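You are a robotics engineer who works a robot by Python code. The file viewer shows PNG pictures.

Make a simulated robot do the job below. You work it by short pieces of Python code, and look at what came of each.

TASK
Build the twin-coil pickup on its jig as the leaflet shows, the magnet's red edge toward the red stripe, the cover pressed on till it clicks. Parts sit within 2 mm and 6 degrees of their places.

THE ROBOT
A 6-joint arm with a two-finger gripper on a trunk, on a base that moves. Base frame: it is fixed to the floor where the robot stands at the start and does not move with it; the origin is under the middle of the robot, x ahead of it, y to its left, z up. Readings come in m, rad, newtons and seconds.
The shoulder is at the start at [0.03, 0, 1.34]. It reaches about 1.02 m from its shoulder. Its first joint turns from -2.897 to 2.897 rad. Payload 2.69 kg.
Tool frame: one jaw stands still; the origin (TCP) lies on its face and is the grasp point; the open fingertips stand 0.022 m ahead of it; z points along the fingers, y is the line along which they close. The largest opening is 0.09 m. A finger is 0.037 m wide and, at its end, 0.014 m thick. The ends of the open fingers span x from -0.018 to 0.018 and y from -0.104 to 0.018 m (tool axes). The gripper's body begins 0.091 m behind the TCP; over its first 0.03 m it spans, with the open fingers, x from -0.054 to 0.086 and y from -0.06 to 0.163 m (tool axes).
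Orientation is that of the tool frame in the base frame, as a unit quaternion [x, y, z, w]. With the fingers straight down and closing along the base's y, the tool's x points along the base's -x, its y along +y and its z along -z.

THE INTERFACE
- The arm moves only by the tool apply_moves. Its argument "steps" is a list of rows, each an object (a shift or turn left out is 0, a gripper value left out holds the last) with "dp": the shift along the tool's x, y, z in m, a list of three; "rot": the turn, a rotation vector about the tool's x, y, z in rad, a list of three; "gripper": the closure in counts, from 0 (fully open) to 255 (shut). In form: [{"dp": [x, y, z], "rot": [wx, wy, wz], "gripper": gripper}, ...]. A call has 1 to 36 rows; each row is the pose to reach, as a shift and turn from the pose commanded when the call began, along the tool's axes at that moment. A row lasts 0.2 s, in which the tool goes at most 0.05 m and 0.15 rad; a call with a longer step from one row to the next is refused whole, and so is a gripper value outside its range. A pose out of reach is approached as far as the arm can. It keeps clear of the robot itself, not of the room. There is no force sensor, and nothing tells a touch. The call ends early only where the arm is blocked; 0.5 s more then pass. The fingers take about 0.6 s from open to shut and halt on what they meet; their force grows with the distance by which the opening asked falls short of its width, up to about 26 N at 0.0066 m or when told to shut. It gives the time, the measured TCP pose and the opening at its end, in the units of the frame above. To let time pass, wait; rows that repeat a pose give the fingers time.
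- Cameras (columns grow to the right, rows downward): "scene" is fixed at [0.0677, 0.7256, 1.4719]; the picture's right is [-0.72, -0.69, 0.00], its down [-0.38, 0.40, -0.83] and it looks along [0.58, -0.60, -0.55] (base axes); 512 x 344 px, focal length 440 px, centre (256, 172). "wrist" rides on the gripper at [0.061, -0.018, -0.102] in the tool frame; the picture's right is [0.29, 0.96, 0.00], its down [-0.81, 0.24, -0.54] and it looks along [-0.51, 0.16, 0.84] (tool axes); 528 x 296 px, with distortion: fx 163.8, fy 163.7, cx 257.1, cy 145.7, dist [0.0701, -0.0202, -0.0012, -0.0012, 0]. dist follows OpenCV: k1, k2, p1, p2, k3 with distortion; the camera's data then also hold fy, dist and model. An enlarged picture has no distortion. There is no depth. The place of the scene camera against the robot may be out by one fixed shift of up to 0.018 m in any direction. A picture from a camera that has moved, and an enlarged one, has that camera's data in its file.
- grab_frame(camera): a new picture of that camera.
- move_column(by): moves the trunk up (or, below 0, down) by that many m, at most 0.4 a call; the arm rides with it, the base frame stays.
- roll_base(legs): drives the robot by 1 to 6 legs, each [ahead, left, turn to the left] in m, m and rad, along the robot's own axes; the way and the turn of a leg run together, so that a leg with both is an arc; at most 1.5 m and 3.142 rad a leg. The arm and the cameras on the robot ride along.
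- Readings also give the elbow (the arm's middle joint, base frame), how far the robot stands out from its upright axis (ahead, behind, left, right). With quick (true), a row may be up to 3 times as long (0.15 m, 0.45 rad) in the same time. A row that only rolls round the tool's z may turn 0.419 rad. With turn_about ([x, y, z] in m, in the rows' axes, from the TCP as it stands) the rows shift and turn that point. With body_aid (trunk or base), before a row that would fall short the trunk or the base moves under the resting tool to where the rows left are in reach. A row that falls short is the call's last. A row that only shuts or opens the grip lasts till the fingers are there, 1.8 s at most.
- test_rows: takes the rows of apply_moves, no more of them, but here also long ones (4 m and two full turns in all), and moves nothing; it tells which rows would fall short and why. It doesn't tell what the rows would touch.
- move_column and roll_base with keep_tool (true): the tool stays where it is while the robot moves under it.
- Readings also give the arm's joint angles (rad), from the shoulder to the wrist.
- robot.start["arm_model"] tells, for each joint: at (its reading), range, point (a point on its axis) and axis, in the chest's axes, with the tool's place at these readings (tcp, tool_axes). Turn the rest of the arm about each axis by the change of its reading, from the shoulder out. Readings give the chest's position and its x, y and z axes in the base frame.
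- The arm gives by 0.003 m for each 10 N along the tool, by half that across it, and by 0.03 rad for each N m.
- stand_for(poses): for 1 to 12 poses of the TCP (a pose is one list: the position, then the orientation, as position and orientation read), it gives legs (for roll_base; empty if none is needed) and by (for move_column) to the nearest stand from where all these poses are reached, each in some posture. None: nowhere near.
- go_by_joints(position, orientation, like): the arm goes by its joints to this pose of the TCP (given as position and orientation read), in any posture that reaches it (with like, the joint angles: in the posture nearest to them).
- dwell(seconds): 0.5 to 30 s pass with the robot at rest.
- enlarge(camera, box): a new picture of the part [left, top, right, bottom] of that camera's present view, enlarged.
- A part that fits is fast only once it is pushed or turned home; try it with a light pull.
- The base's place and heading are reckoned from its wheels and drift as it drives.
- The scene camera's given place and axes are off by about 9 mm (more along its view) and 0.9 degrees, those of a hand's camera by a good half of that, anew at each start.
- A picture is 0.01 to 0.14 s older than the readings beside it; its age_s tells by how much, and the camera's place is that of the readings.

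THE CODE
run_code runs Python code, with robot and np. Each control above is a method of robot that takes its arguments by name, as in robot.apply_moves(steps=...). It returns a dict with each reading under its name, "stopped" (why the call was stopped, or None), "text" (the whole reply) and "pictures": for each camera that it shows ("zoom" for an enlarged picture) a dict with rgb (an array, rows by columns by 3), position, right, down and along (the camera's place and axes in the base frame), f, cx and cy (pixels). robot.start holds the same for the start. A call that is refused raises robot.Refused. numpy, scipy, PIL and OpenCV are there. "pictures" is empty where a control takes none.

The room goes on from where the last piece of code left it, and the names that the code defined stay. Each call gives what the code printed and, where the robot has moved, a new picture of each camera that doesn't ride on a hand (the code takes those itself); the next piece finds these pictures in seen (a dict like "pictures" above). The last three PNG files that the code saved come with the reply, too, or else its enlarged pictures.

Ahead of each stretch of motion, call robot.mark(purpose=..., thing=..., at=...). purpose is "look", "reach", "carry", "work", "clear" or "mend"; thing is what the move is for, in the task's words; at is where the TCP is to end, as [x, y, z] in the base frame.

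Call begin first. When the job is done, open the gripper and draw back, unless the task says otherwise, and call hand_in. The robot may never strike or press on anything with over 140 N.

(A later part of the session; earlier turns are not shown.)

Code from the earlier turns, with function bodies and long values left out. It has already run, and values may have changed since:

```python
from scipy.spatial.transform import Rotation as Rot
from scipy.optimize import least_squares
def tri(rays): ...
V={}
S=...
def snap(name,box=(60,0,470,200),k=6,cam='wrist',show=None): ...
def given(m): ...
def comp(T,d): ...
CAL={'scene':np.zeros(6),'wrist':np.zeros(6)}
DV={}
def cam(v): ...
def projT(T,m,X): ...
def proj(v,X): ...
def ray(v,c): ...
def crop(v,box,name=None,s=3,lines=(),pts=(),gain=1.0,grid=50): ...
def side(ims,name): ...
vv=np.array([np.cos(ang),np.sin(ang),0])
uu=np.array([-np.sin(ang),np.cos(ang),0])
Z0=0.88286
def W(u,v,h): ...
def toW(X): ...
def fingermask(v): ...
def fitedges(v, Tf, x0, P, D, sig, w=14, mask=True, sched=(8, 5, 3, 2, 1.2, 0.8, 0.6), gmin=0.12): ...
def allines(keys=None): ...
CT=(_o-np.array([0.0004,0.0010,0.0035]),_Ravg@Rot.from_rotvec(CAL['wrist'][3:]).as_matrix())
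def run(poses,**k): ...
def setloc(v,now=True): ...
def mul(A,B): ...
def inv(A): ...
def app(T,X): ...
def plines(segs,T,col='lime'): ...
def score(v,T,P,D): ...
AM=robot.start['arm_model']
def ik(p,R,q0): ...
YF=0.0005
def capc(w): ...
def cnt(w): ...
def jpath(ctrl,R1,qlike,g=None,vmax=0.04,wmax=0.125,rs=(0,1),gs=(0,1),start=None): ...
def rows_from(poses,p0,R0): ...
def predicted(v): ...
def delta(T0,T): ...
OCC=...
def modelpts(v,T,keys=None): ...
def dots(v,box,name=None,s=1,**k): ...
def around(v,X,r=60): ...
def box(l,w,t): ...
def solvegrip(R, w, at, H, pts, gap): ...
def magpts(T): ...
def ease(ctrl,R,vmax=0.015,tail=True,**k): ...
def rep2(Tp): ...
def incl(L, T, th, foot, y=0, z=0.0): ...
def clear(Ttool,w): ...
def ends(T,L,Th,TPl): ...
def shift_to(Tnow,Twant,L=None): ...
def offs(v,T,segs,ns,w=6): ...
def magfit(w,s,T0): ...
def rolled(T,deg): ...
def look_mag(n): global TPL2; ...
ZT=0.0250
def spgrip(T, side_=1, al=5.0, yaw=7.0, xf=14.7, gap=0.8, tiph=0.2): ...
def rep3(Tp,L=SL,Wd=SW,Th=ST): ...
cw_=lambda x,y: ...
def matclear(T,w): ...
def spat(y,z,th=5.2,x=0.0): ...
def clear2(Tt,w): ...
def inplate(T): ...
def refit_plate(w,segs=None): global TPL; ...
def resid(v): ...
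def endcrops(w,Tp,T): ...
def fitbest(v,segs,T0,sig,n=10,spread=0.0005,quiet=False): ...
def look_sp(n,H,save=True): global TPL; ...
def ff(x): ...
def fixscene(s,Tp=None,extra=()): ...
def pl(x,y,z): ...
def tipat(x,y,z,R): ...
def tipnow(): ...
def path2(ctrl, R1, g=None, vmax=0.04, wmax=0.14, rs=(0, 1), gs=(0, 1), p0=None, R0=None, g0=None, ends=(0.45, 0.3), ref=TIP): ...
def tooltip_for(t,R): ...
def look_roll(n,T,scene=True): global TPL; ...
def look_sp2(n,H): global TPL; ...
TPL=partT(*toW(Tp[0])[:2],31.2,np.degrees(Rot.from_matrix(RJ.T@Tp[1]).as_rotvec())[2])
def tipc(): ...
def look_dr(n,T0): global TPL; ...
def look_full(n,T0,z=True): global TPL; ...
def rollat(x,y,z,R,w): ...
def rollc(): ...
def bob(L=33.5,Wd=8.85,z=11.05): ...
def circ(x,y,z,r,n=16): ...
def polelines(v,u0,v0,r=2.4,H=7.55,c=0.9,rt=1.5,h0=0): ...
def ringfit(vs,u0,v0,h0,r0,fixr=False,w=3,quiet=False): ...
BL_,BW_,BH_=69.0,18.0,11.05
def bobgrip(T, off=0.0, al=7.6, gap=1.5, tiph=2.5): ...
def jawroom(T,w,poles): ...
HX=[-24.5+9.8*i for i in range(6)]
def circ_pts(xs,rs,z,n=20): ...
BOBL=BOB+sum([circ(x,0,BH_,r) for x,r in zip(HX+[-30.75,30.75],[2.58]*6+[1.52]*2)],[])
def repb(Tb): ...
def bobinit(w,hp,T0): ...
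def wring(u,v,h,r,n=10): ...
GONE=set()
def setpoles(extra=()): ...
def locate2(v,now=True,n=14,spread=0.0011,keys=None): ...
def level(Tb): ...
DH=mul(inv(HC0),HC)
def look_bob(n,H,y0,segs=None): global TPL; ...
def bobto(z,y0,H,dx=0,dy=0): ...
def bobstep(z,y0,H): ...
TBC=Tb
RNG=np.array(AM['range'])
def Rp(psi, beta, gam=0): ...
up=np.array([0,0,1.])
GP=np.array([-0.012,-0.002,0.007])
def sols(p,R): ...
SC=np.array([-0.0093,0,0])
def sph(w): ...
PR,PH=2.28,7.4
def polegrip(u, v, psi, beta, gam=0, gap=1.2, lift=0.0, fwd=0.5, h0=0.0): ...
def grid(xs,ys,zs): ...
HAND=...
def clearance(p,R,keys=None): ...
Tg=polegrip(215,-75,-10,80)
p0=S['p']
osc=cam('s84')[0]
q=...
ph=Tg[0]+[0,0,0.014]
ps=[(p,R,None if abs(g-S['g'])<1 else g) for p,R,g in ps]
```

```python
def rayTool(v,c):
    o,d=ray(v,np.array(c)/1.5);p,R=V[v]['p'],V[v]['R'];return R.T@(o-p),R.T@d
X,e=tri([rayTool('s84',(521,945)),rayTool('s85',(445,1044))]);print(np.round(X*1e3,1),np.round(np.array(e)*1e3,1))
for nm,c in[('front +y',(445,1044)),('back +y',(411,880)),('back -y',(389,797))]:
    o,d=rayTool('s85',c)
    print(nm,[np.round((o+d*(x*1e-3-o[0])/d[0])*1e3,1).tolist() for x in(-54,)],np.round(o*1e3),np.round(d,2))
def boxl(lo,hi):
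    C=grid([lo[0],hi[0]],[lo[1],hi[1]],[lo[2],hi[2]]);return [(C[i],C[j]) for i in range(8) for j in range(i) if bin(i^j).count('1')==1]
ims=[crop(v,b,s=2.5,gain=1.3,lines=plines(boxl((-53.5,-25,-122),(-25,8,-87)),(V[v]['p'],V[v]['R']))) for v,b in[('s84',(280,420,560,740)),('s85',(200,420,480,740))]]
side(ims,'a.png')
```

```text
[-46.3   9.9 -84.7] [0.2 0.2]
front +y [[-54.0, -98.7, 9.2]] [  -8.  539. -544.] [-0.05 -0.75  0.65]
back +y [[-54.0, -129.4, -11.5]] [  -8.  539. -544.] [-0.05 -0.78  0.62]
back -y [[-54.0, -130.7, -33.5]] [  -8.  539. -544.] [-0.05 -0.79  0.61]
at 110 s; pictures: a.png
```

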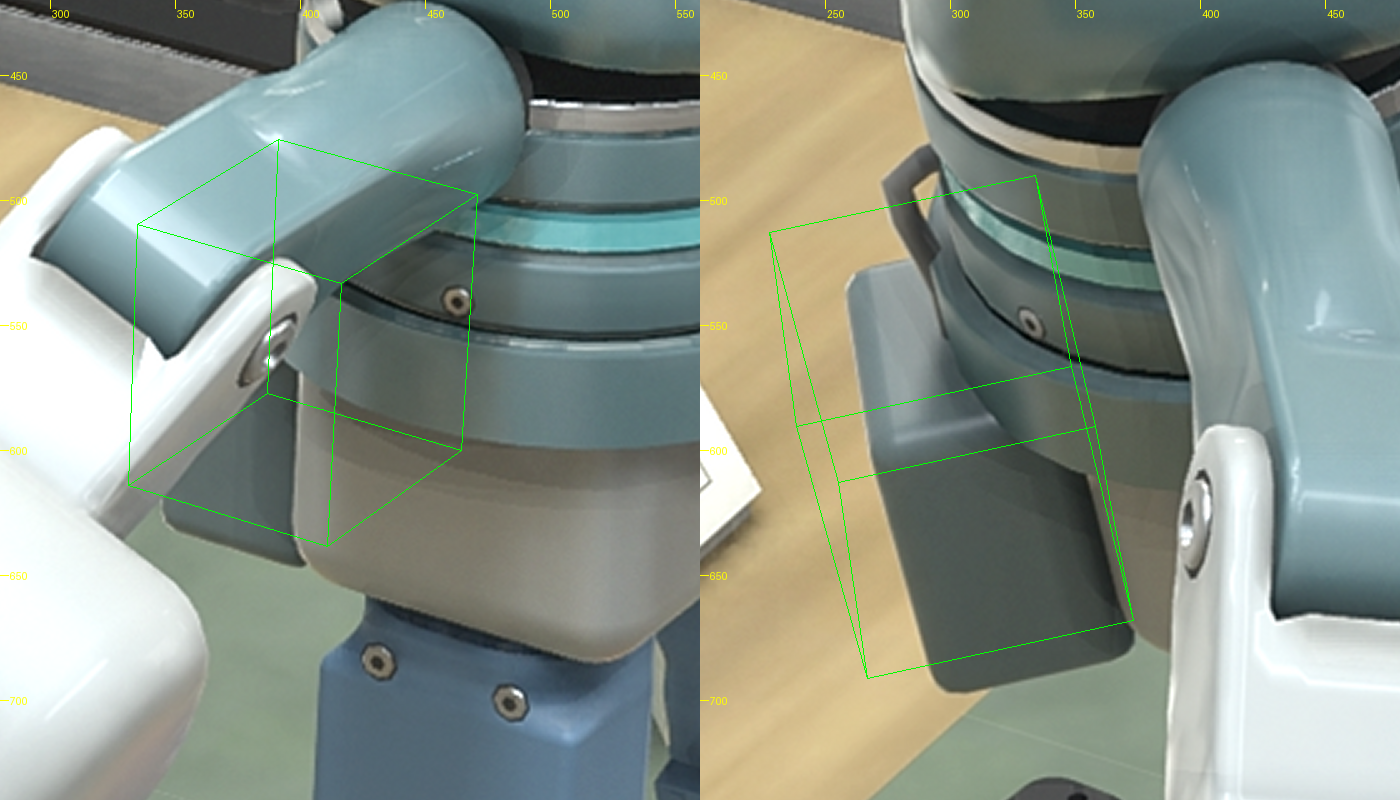

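```python
HAND['body']=np.r_[grid([-54],[-20,20],[-84,-120]),grid([-30,30],[-62,30],[-80,-117])]
run(ps[7:])
w='w86';snap(w,(0,0,528,296),k=4)
Hh,Ww=V[w]['rgb'].shape[:2];print(Hh,Ww,S['r']['joint angles'])
T0=comp(given(V[w]),CAL['wrist']);DV[w]=delta(T0,predicted(w))
crop(w,(0,0,Ww,Hh),'a.png',s=1900/Ww,gain=1.2,grid=200,lines=allines());None
```

```text
t 114.3 rows 19 tip [209.2  -59.26  29.59] yaw 276.47 read-aim mm [4.3 4.1 5.3] deg [0.   0.08 0.12] w 0.0104 g 226 stopped None
1224 2147 [-1.183, 1.468, 0.0, 1.73, -2.079, 1.424, 0.054]
at 114 s; pictures: scene, a.png
```

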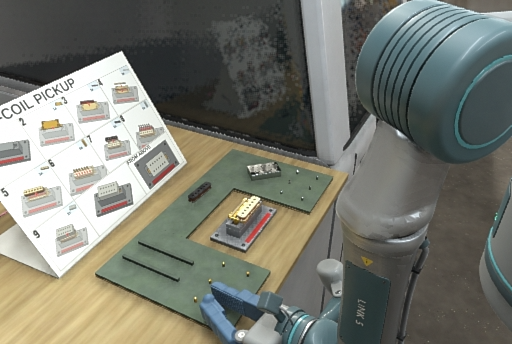

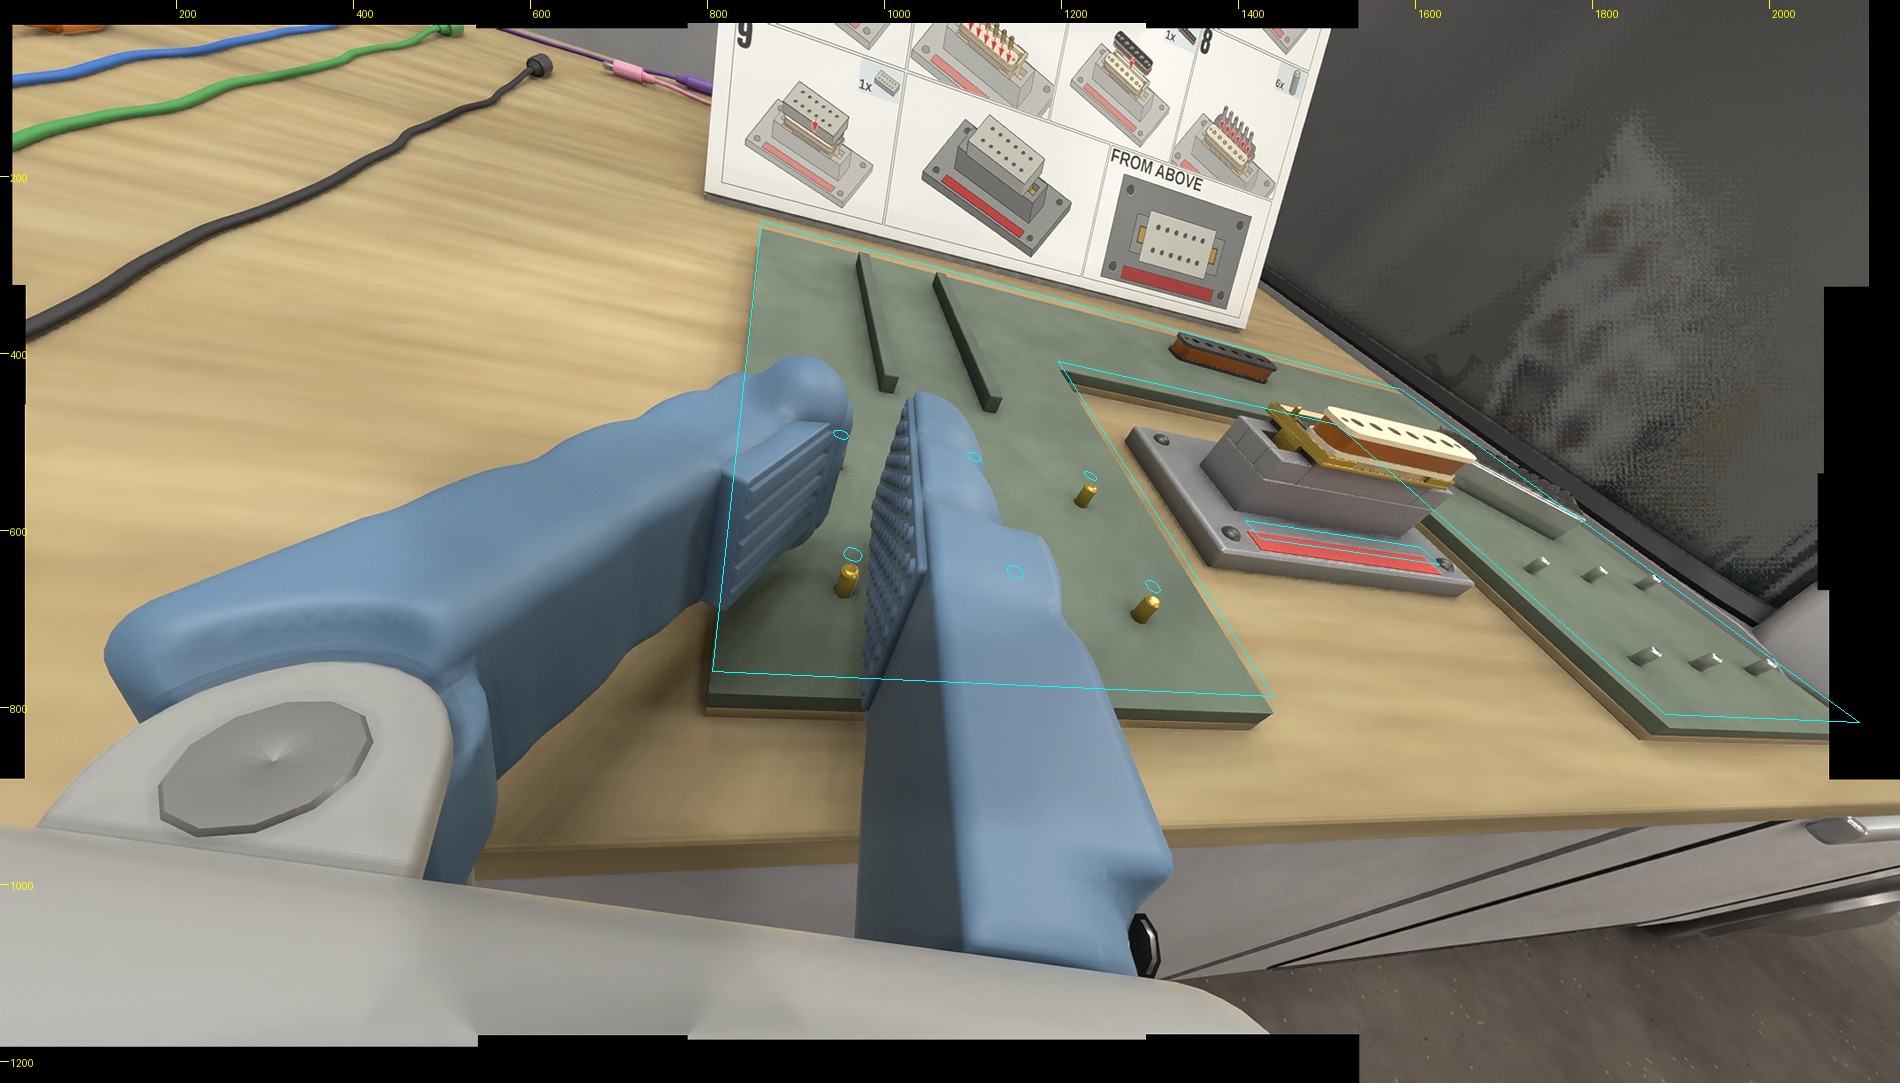

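```python
k_=2147/1900
l=[((245,-105,0),(709,693)),((95,-105,0),(1273,713)),((95,80,0),(1059,367)),((245,170,0),(761,228)),((-95,-105,0),(1669,728)),((215,-75,7.8),(849,571)),((125,-75,7.8),(1152,603)),((125,-25,7.8),(1090,489))]
def pnp2(v,l,T0):
    X=np.array([W(*a) for a,b in l]);c=np.array([b for a,b in l],float)
    r=least_squares(lambda d:(projT(comp(T0,d),V[v],X)-c).ravel(),np.zeros(6),x_scale=1e-3);print('pnp res',np.round(r.fun,1));return comp(T0,r.x)
Tc=pnp2('w86',[(a,np.array(b)*k_) for a,b in l],predicted('w86'))
OCC['bob']=(TPL,np.array([-34.5,0,3.]),np.array([34.5,18.2,14.2]))
RES={'d':np.zeros(6)}
def greymask(v):
    m=V[v];k=fingermask(v).copy();return k
def locate3(v,init=None,now=True,n=7,spread=0.0008,keys=None,quiet=False):
    m=V[v];T0=comp(given(m),CAL['wrist']);Th=predicted(v)
    da=delta(T0,mul((m.get('p_aim',m['p']),m.get('R_aim',m['R'])),CT));dr=delta(T0,Th);dh=dr+RES['d']
    if init is not None: dh=da=delta(T0,init)
    P,D=modelpts(v,comp(T0,dh),keys);rng=np.random.default_rng(0);best=None
    for i in range(n):
        d0=dh.copy()
        if i==1: d0[:3]=da[:3]
        if i>=2: d0[:3]=0.5*dh[:3]+0.5*da[:3]+(rng.normal(0,spread,3) if i>2 else 0)
        x,info=fitedges(v,lambda d:comp(T0,d),d0,P,D,np.r_[[0.002]*3,[0.002]*3],sched=(5,3,2,1.2,0.8,0.6),gmin=0.08)
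        sc_=np.log(score(v,comp(T0,x),P,D))-0.002*(((x-dh)/np.r_[[0.001]*3,[0.002]*3])**2).sum()
        if best is None or sc_>best[0]: best=(sc_,x,info)
    DV[v]=best[1];m['mp']=P;r=best[1]-dr
    if not quiet: print('  ',best[2],'vs reading',np.round(r*1e3,1))
    RES['d']=r if init is not None else 0.5*(r+RES['d']);setloc(v,now)
PBOX=(110,30,480,215)
w='w87';snap(w,PBOX);locate3(w,init=Tc)
Hh,Ww=V[w]['rgb'].shape[:2];dots(w,(0,0,Ww,Hh),'a.png',s=1900/Ww)
ims=[crop(w,around(w,W(np.array([u0,u0]),np.array([v0,v0]),np.array([0,7.5])),45),s=4,gain=1.2,grid=None,lines=polelines(w,u0,v0,2.28,8.2,0.8,1.5)) for u0,v0 in[(215,-75),(125,-75),(125,-25)]];side(ims,'b.png')
```

```text
pnp res [-1.2  0.9 -0.7  0.8  0.2  1.9  1.1 -0.1 -0.2 -0.3  1.1  0.5  0.2 -2.   0.6 -1.9]
   {'n': 1643, 'inl': 1501, 'med': 0.13, 'sd': array([0.04, 0.03, 0.04, 0.11, 0.13, 0.12])} vs reading [ 0.9 -4.2  0.7 -0.6 -2.2 -1.5]
w87 tip [211.07 -57.57  31.15] yaw 276.34 true-aim uvh [1.88 1.69 1.56] deg [ 0.08 -0.03 -0.13]
at 114 s; pictures: a.png, b.png
```

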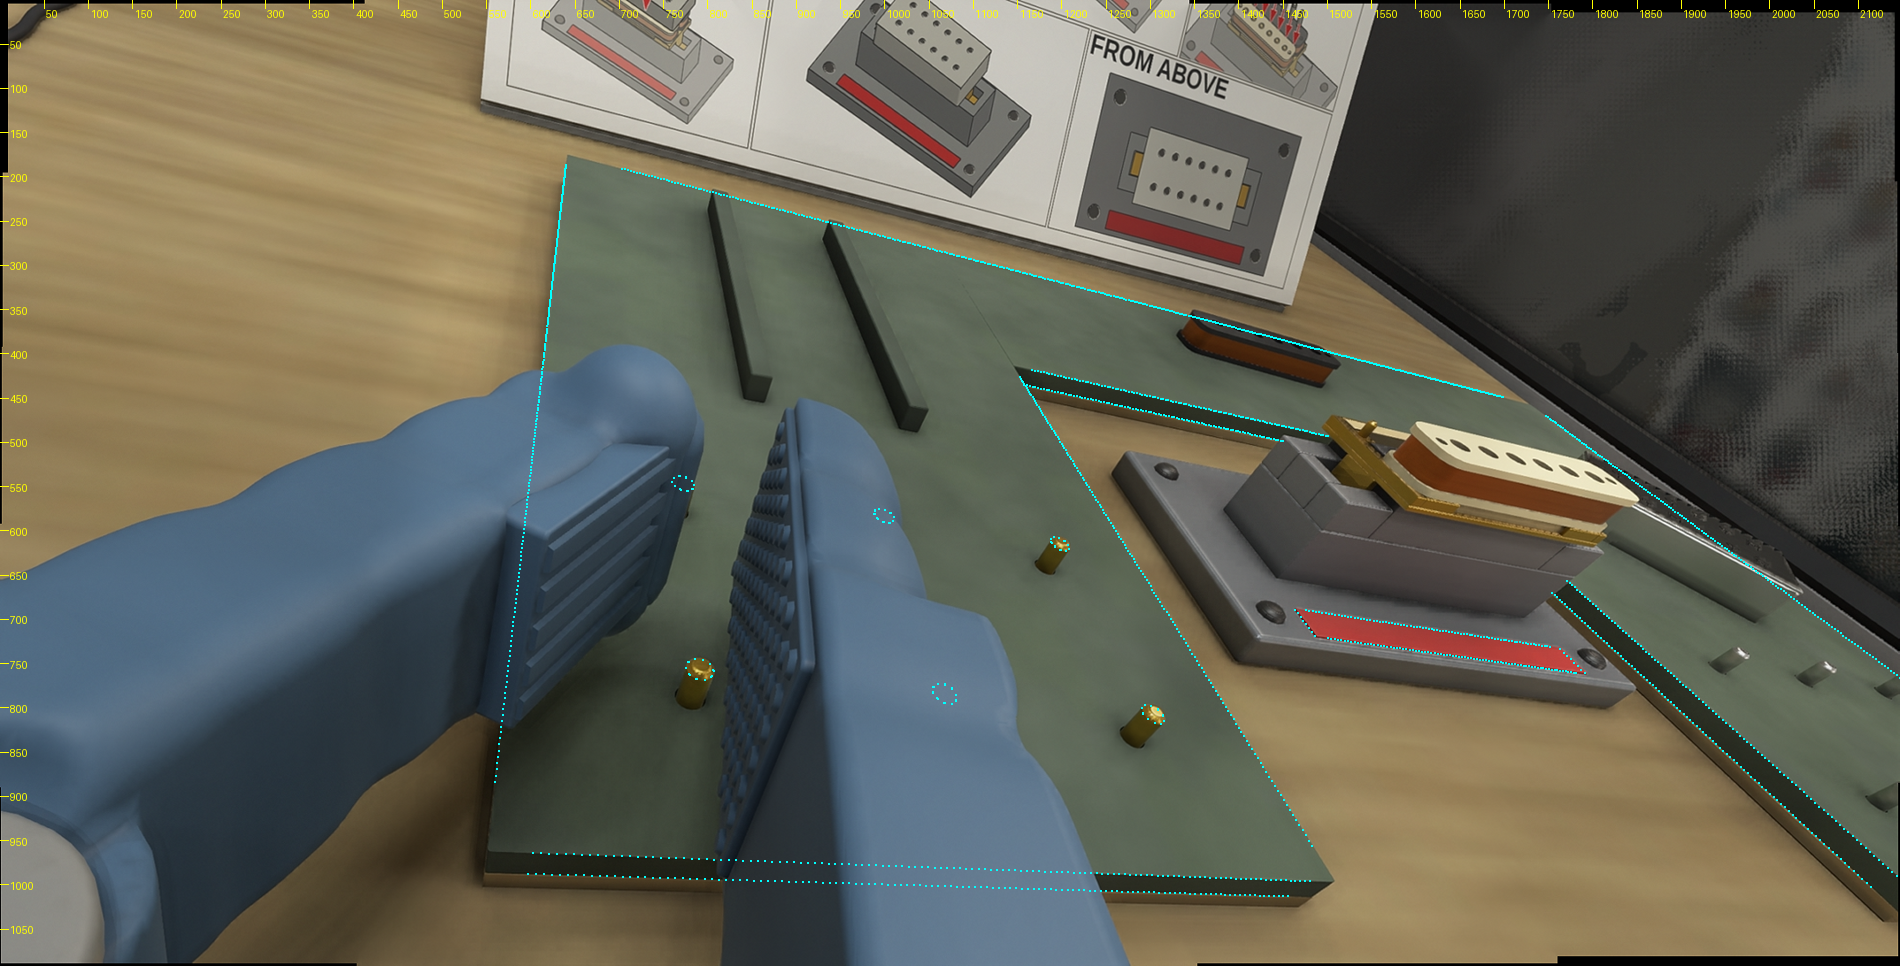

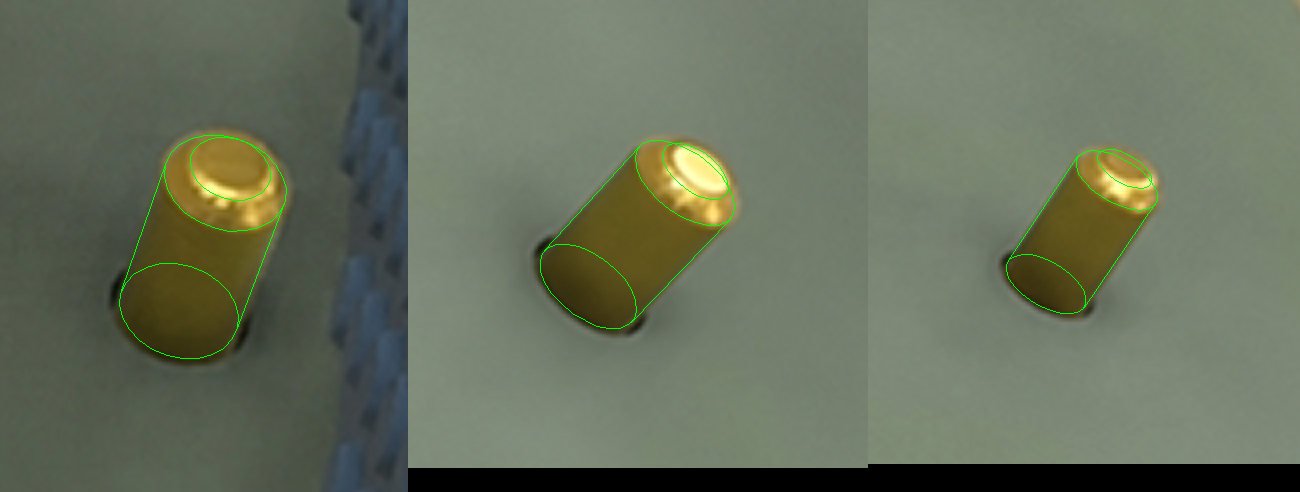

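```python
def polerep(u,v,h0=0):
    T=(S['p'],S['R']);X=app(inv(T),W(u,v,h0+PH))*1e3;c=toW(app(T,sph(0.004)));f=T[1][:,2]-up*T[1][2,2];f/=np.linalg.norm(f)
    print('shoulder in tool',np.round(X,2),'gap to face %.2f'%(YF*1e3-X[1]-PR),'ahead of roll %.2f'%((W(u,v,h0)-app(T,sph(0.004)))@f*1e3),'corner h %.2f'%(toW(app(T,[-0.0153,YF,ZT]))[2]-h0),'roll end h closed/now %.2f %.2f'%(c[2]-h0,toW(app(T,sph(S['w'])))[2]-h0))
def polecrop(w,u,v,h0=0,name='a.png',lines=True,s=4,r=110):
    return crop(w,around(w,W(np.array([u,u]),np.array([v,v]),np.array([h0,h0+7.5])),r),name,s=s,gain=1.4,grid=None,lines=polelines(w,u,v,2.28,h0+8.3,0.9,1.5,h0) if lines else ())
Tg=polegrip(215,-75,-10,80,gap=1.6,lift=1.8)
run(ease([Tg[0]+[0,0,0.007],Tg[0]],Tg[1],vmax=0.009))
w='w88';snap(w,PBOX);locate3(w);polerep(215,-75);polecrop(w,215,-75);None
```

```text
t 115.2 rows 3 tip [208.81 -59.33  17.39] yaw 276.47 read-aim mm [ 3.2 -1.6  4.7] deg [0.03 0.08 0.45] w 0.0104 g 226 stopped None
   {'n': 1578, 'inl': 1442, 'med': 0.11, 'sd': array([0.04, 0.03, 0.03, 0.1 , 0.14, 0.11])} vs reading [ 1.  -5.4 -1.6  0.1 -2.8  0.7]
w88 tip [208.45 -59.12  17.75] yaw 276.81 true-aim uvh [-0.35  0.22  0.36] deg [ 0.16 -0.04  0.34]
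shoulder in tool [-13.14  -3.8    7.33] gap to face 2.02 ahead of roll 0.27 corner h 2.16 roll end h closed/now 11.33 10.93
at 115 s; pictures: scene, a.png
```

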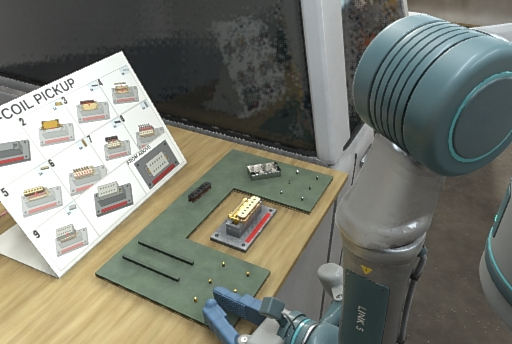

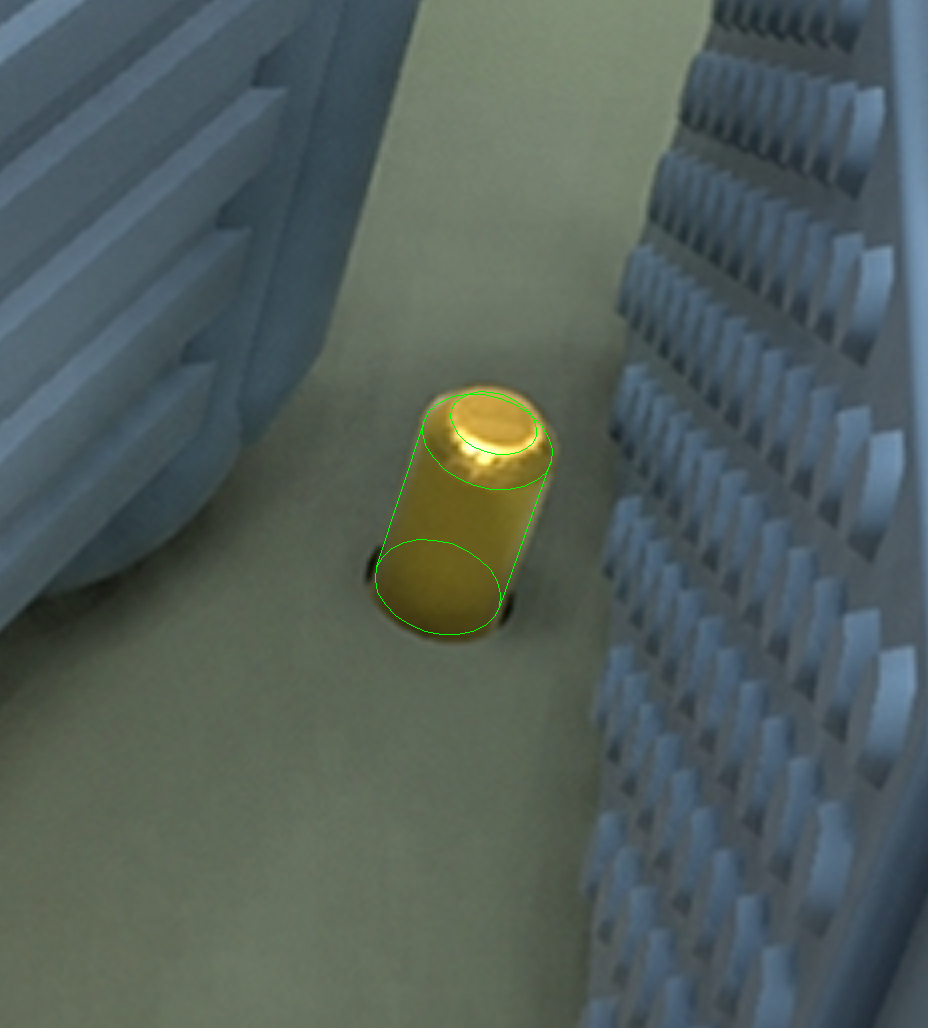

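```python
def polestep(u,v,gap=0.2,lift=0.0,fwd=0.3,h0=0):
    R=S['R'];e=R[:,1]-up*R[2,1];e/=np.linalg.norm(e);f=np.cross(up,e);f*=np.sign(f@R[:,2]);X=W(u,v,h0+PH)
    b=[Z0+(h0+lift)*1e-3-(R@np.array([-0.0153,YF,ZT]))[2],(X+e*PR*1e-3)@R[:,1]-YF+gap*1e-3,X@f-fwd*1e-3-(R@sph(0.004))@f]
    return np.linalg.solve(np.array([up,R[:,1],f]),b)
run([(polestep(215,-75,gap=0.3,lift=0.0),S['R'],None)])
w='w89';snap(w,PBOX);locate3(w,now=False)
Saim=(S['p'].copy(),S['R'].copy());S['p'],S['R']=V[w]['p'].copy(),V[w]['R'].copy();polerep(215,-75);polecrop(w,215,-75);None
```

```text
t 115.7 rows 1 tip [210.15 -58.86  15.59] yaw 276.81 read-aim mm [ 4.6 -0.6  6.1] deg [ 0.03 -0.06  0.03] w 0.0099 g 226 stopped None
   {'n': 1577, 'inl': 1438, 'med': 0.11, 'sd': array([0.04, 0.03, 0.03, 0.1 , 0.14, 0.11])} vs reading [ 1.6 -6.1 -0.  -1.1 -2.8 -1.6]
w89 tip [209.3  -57.95  16.48] yaw 276.81 true-aim uvh [-0.85  0.91  0.89] deg [0.02 0.01 0.  ]
shoulder in tool [-12.07  -2.77   6.12] gap to face 0.99 ahead of roll -0.74 corner h 0.89 roll end h closed/now 10.07 9.70
at 116 s; pictures: scene, a.png
```

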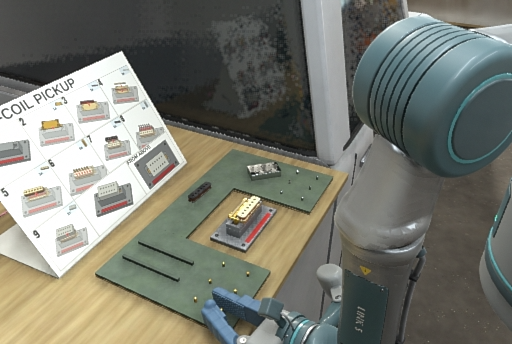

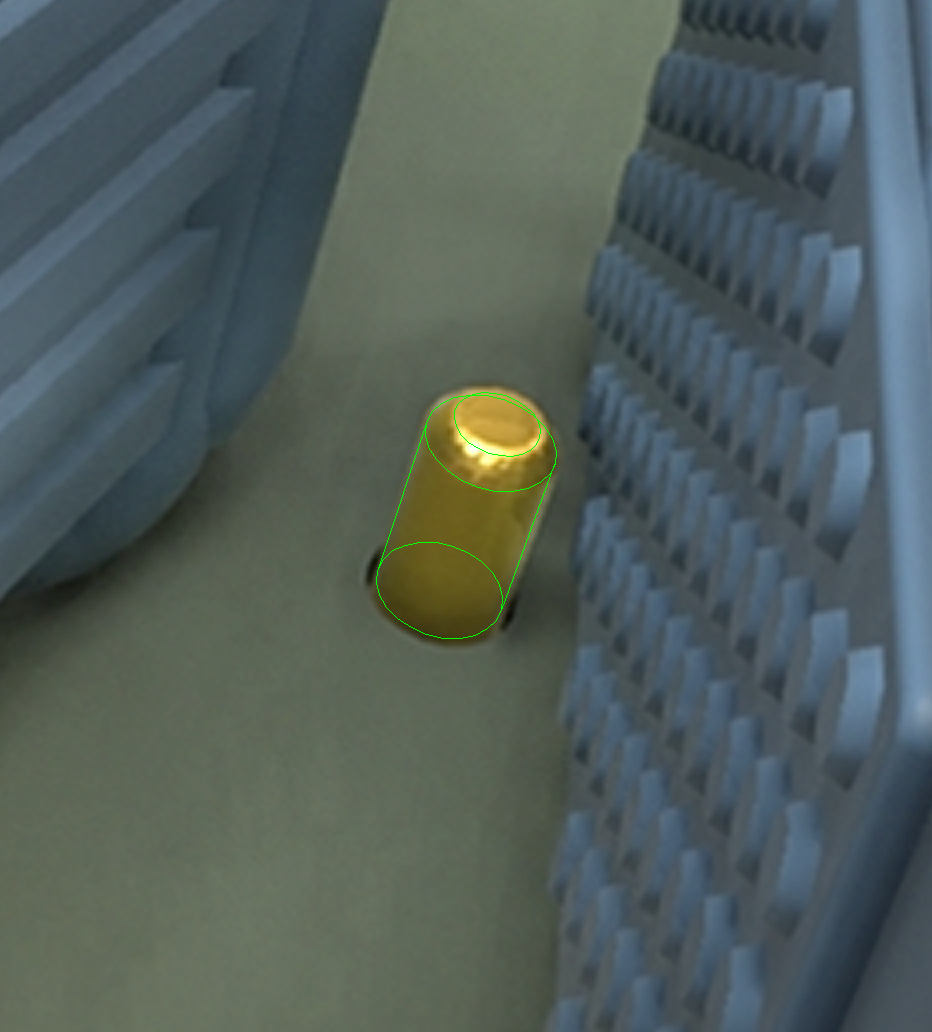

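```python
S['p'],S['R']=Saim
run([(S['p'],S['R'],248)])
def see(n,now=True,**k):
    w='w%d'%n;snap(w,PBOX);locate3(w,now=now,**k);return w
def astrue(w):
    class C:
        def __enter__(s): s.a=(S['p'].copy(),S['R'].copy());S['p'],S['R']=V[w]['p'].copy(),V[w]['R'].copy()
        def __exit__(s,*e): S['p'],S['R']=s.a
    return C()
w=see(90,now=False)
with astrue(w): polerep(215,-75)
polecrop(w,215,-75);None
```

```text
t 116.7 rows 1 tip [210.15 -58.86  15.59] yaw 276.81 read-aim mm [ 4.4 -0.6  5.8] deg [-0.04 -0.07  0.12] w 0.0043 g 248 stopped None
   {'n': 1583, 'inl': 1437, 'med': 0.11, 'sd': array([0.04, 0.03, 0.03, 0.1 , 0.14, 0.11])} vs reading [ 1.  -5.6  0.2 -0.6 -2.3 -0.7]
w90 tip [209.83 -58.19  15.76] yaw 276.74 true-aim uvh [-0.32  0.67  0.17] deg [-0.07 -0.05 -0.07]
shoulder in tool [-11.28  -2.27   6.29] gap to face 0.49 ahead of roll -0.43 corner h 0.18 roll end h closed/now 9.31 9.29
at 117 s; pictures: scene, a.png
```

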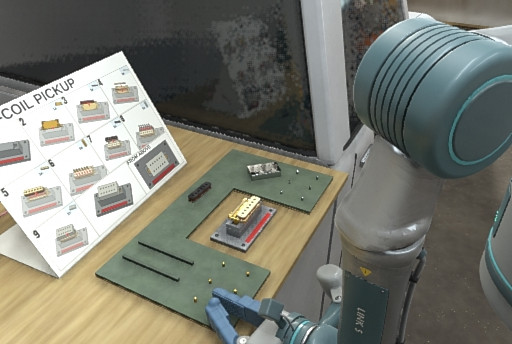

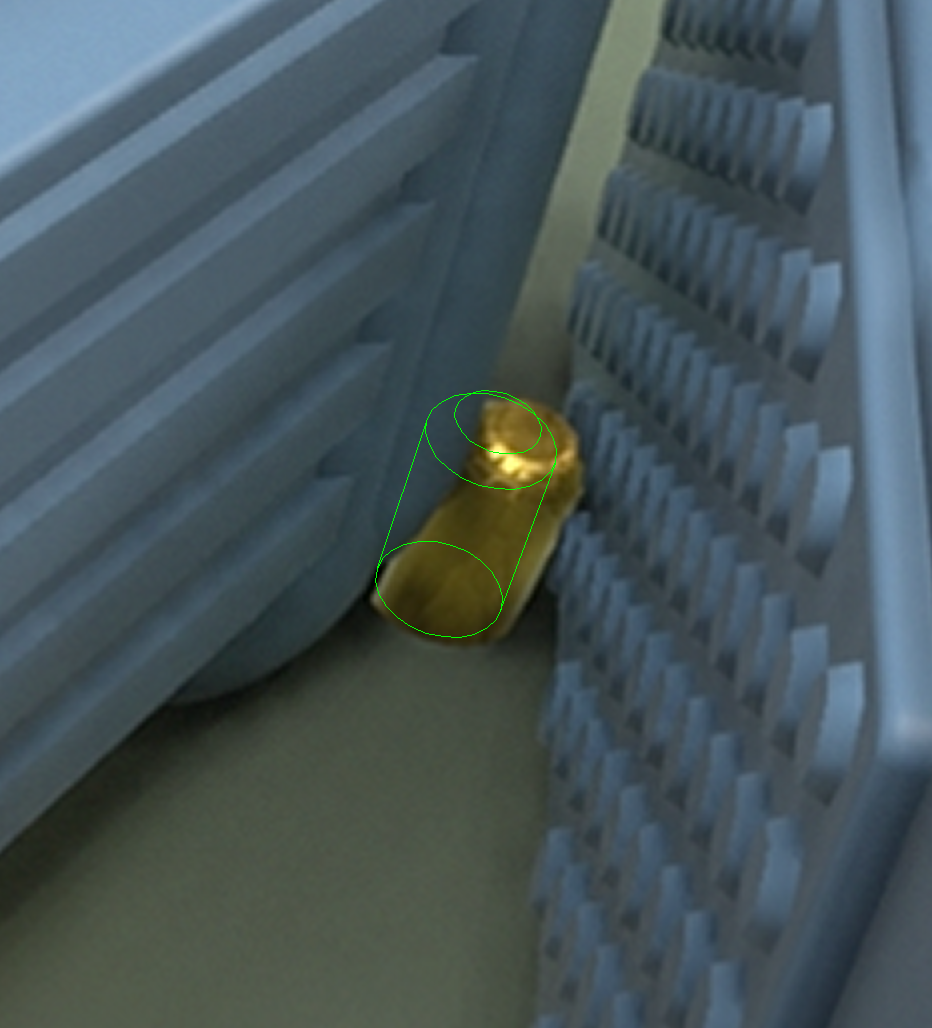

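```python
robot.mark(purpose='carry',thing='brass pole',at=[float(x) for x in pl(24.5,9.2,20)])
run([(S['p']+[0,0,0.0015],S['R'],None),(S['p']+[0,0,0.004],S['R'],None)])
w=see(91);polerep(215,-75);polecrop(w,215,-75,lines=False);None
```

```text
t 117.4 rows 2 tip [210.15 -58.86  19.59] yaw 276.81 read-aim mm [ 5.5 -1.1  4.9] deg [0.02 0.1  0.03] w 0.0043 g 248 stopped None
   {'n': 1610, 'inl': 1458, 'med': 0.11, 'sd': array([0.04, 0.03, 0.03, 0.1 , 0.14, 0.11])} vs reading [ 0.  -4.   0.3 -0.4 -2.2 -1.3]
w91 tip [209.73 -58.22  18.23] yaw 276.75 true-aim uvh [-0.43  0.64 -1.36] deg [-0.   -0.02 -0.06]
shoulder in tool [-13.73  -2.38   6.75] gap to face 0.60 ahead of roll -0.40 corner h 2.64 roll end h closed/now 11.81 11.79
at 117 s; pictures: scene, a.png
```

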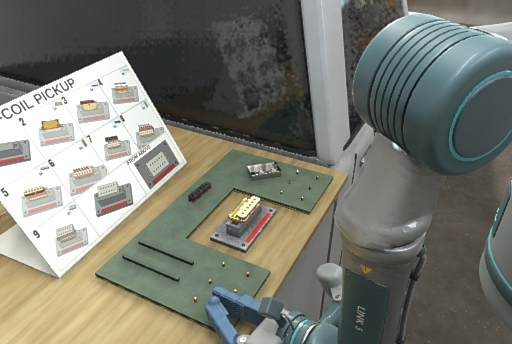

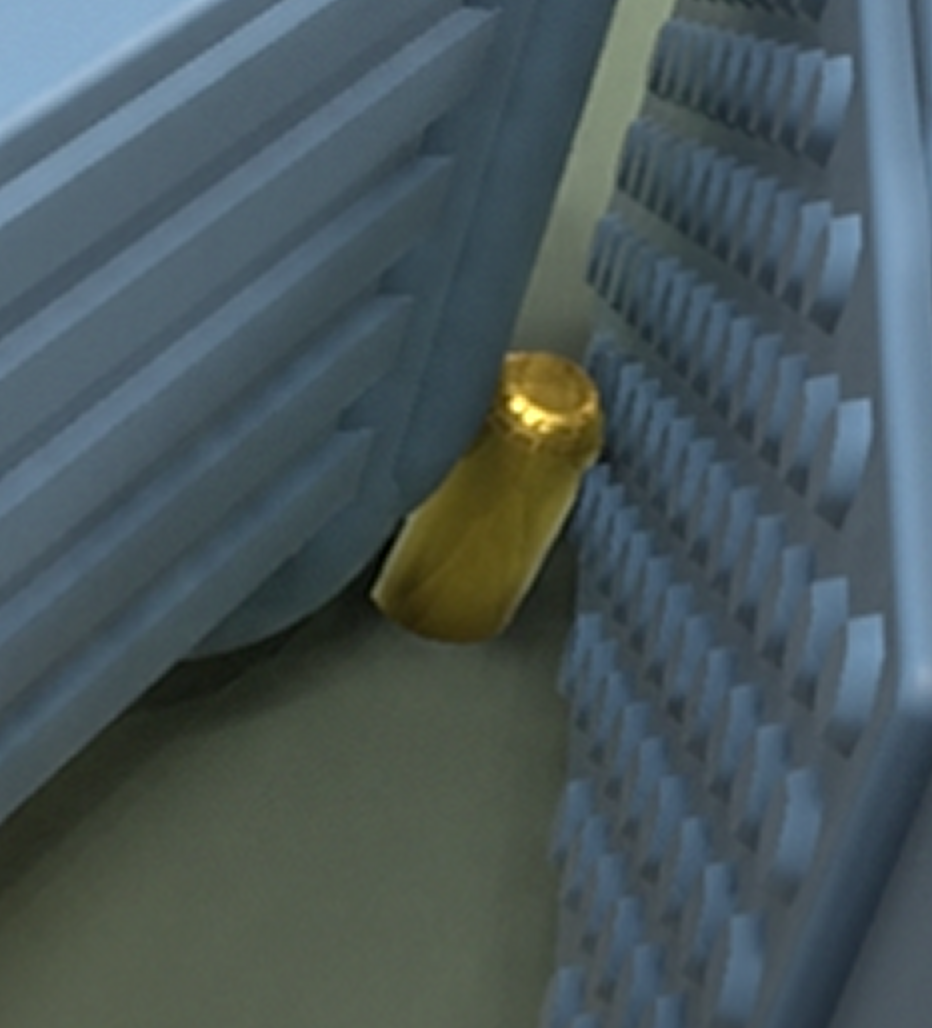

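```python
PS=np.array([-11.3,-1.5,6.3])*1e-3      # pole's shoulder in the tool
BT=14.25                                # bobbin top above the plate's floor
def holeW(i,y0=9.2,T=None): return app(TBC if T is None else T,np.array([HX[i],0,BH_])*1e-3)
R1=Rp(-12,80,0);Xh=holeW(5)
ph=Xh+up*(0.0074+0.013)-R1@PS
ps=path2([S['p']+up*0.055,ph+up*0.03+0.03*uu,ph],R1,vmax=0.03,ends=(0.25,0.2),ref=PS,rs=(0.2,0.9))
for p,R,g in ps: print(np.round(toW(p+R@PS)),clearance(p,R))
print(sols(ph,R1),robot.test_rows(steps=rows_from(ps,S['p'],S['R']))['text'])
```

```text
[213. -75.  17.] {'fix': -4, 'mov': -4, 'body': 890, 'white': 905, 'cam': 993, 'wrist': 897}
[198. -69.  39.] {'fix': 18, 'mov': 17, 'body': 912, 'white': 927, 'cam': 1015, 'wrist': 919}
[176. -60.  53.] {'fix': 32, 'mov': 32, 'body': 118, 'white': 941, 'cam': 139, 'wrist': 934}
[152. -50.  64.] {'fix': 42, 'mov': 42, 'body': 69, 'white': 951, 'cam': 149, 'wrist': 944}
[126. -41.  71.] {'fix': 49, 'mov': 49, 'body': 53, 'white': 958, 'cam': 156, 'wrist': 951}
[100. -32.  76.] {'fix': 54, 'mov': 54, 'body': 58, 'white': 151, 'cam': 141, 'wrist': 956}
[ 74. -22.  78.] {'fix': 56, 'mov': 56, 'body': 60, 'white': 153, 'cam': 143, 'wrist': 175}
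[ 47. -14.  76.] {'fix': 18, 'mov': 54, 'body': 38, 'white': 72, 'cam': 141, 'wrist': 173}
[ 29. -10.  69.] {'fix': 12, 'mov': 12, 'body': 31, 'white': 66, 'cam': 134, 'wrist': 167}
[ 25. -10.  66.] {'fix': 9, 'mov': 8, 'body': 28, 'white': 62, 'cam': 131, 'wrist': 163}
[([-0.71, 1.38, 1.98, -2.52, 1.58, 0.13], 0.34), ([-0.71, 1.38, 1.98, 0.62, -1.58, -3.01], -0.0)] every row is in reach
at 117 s; pictures: scene
```

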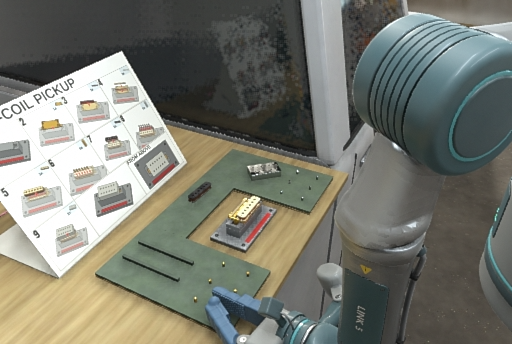

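```python
pA=S['p']+up*0.009
ps=[(pA,S['R'],None)]+path2([pA+up*0.05,ph+up*0.028+0.03*uu,ph],R1,vmax=0.03,ends=(0.4,0.2),ref=PS,rs=(0.2,0.9),p0=pA)
print(np.round([toW(p+R@PS) for p,R,g in ps[:3]],1))
run(ps);GONE.add((215.,-75.));setpoles()
w=see(92)
Hh,Ww=V[w]['rgb'].shape[:2];dots(w,(0,0,Ww,Hh),'b.png',s=1500/Ww)
crop(w,around(w,np.array([app((S['p'],S['R']),PS),Xh]),110),'a.png',s=4,gain=1.2,grid=20,lines=plines(BOBL,mul(TBC,inv(DH))))
snap('s92',(200,175,300,240),cam='scene');crop('s92',(0,0,V['s92']['rgb'].shape[1],V['s92']['rgb'].shape[0]),'c.png',s=2,gain=1.2);None
```

```text
[[214.1 -75.2  18.9]
 [211.7 -74.2  29.2]
 [194.1 -67.1  47.9]]
t 120.2 rows 11 tip [19.64  6.69 74.3 ] yaw 274.47 read-aim mm [ 3.  -1.2  5.1] deg [-0.01 -0.1   0.  ] w 0.0043 g 248 stopped None
   {'n': 779, 'inl': 770, 'med': 0.08, 'sd': array([0.06, 0.07, 0.07, 0.24, 0.26, 0.16])} vs reading [ 0.1 -4.6 -1.6  1.  -3.9 -0.3]
w92 tip [19.57  6.07 75.43] yaw 274.43 true-aim uvh [-0.07 -0.62  1.13] deg [-0.15 -0.04 -0.04]
at 120 s; pictures: scene, b.png, a.png, c.png
```

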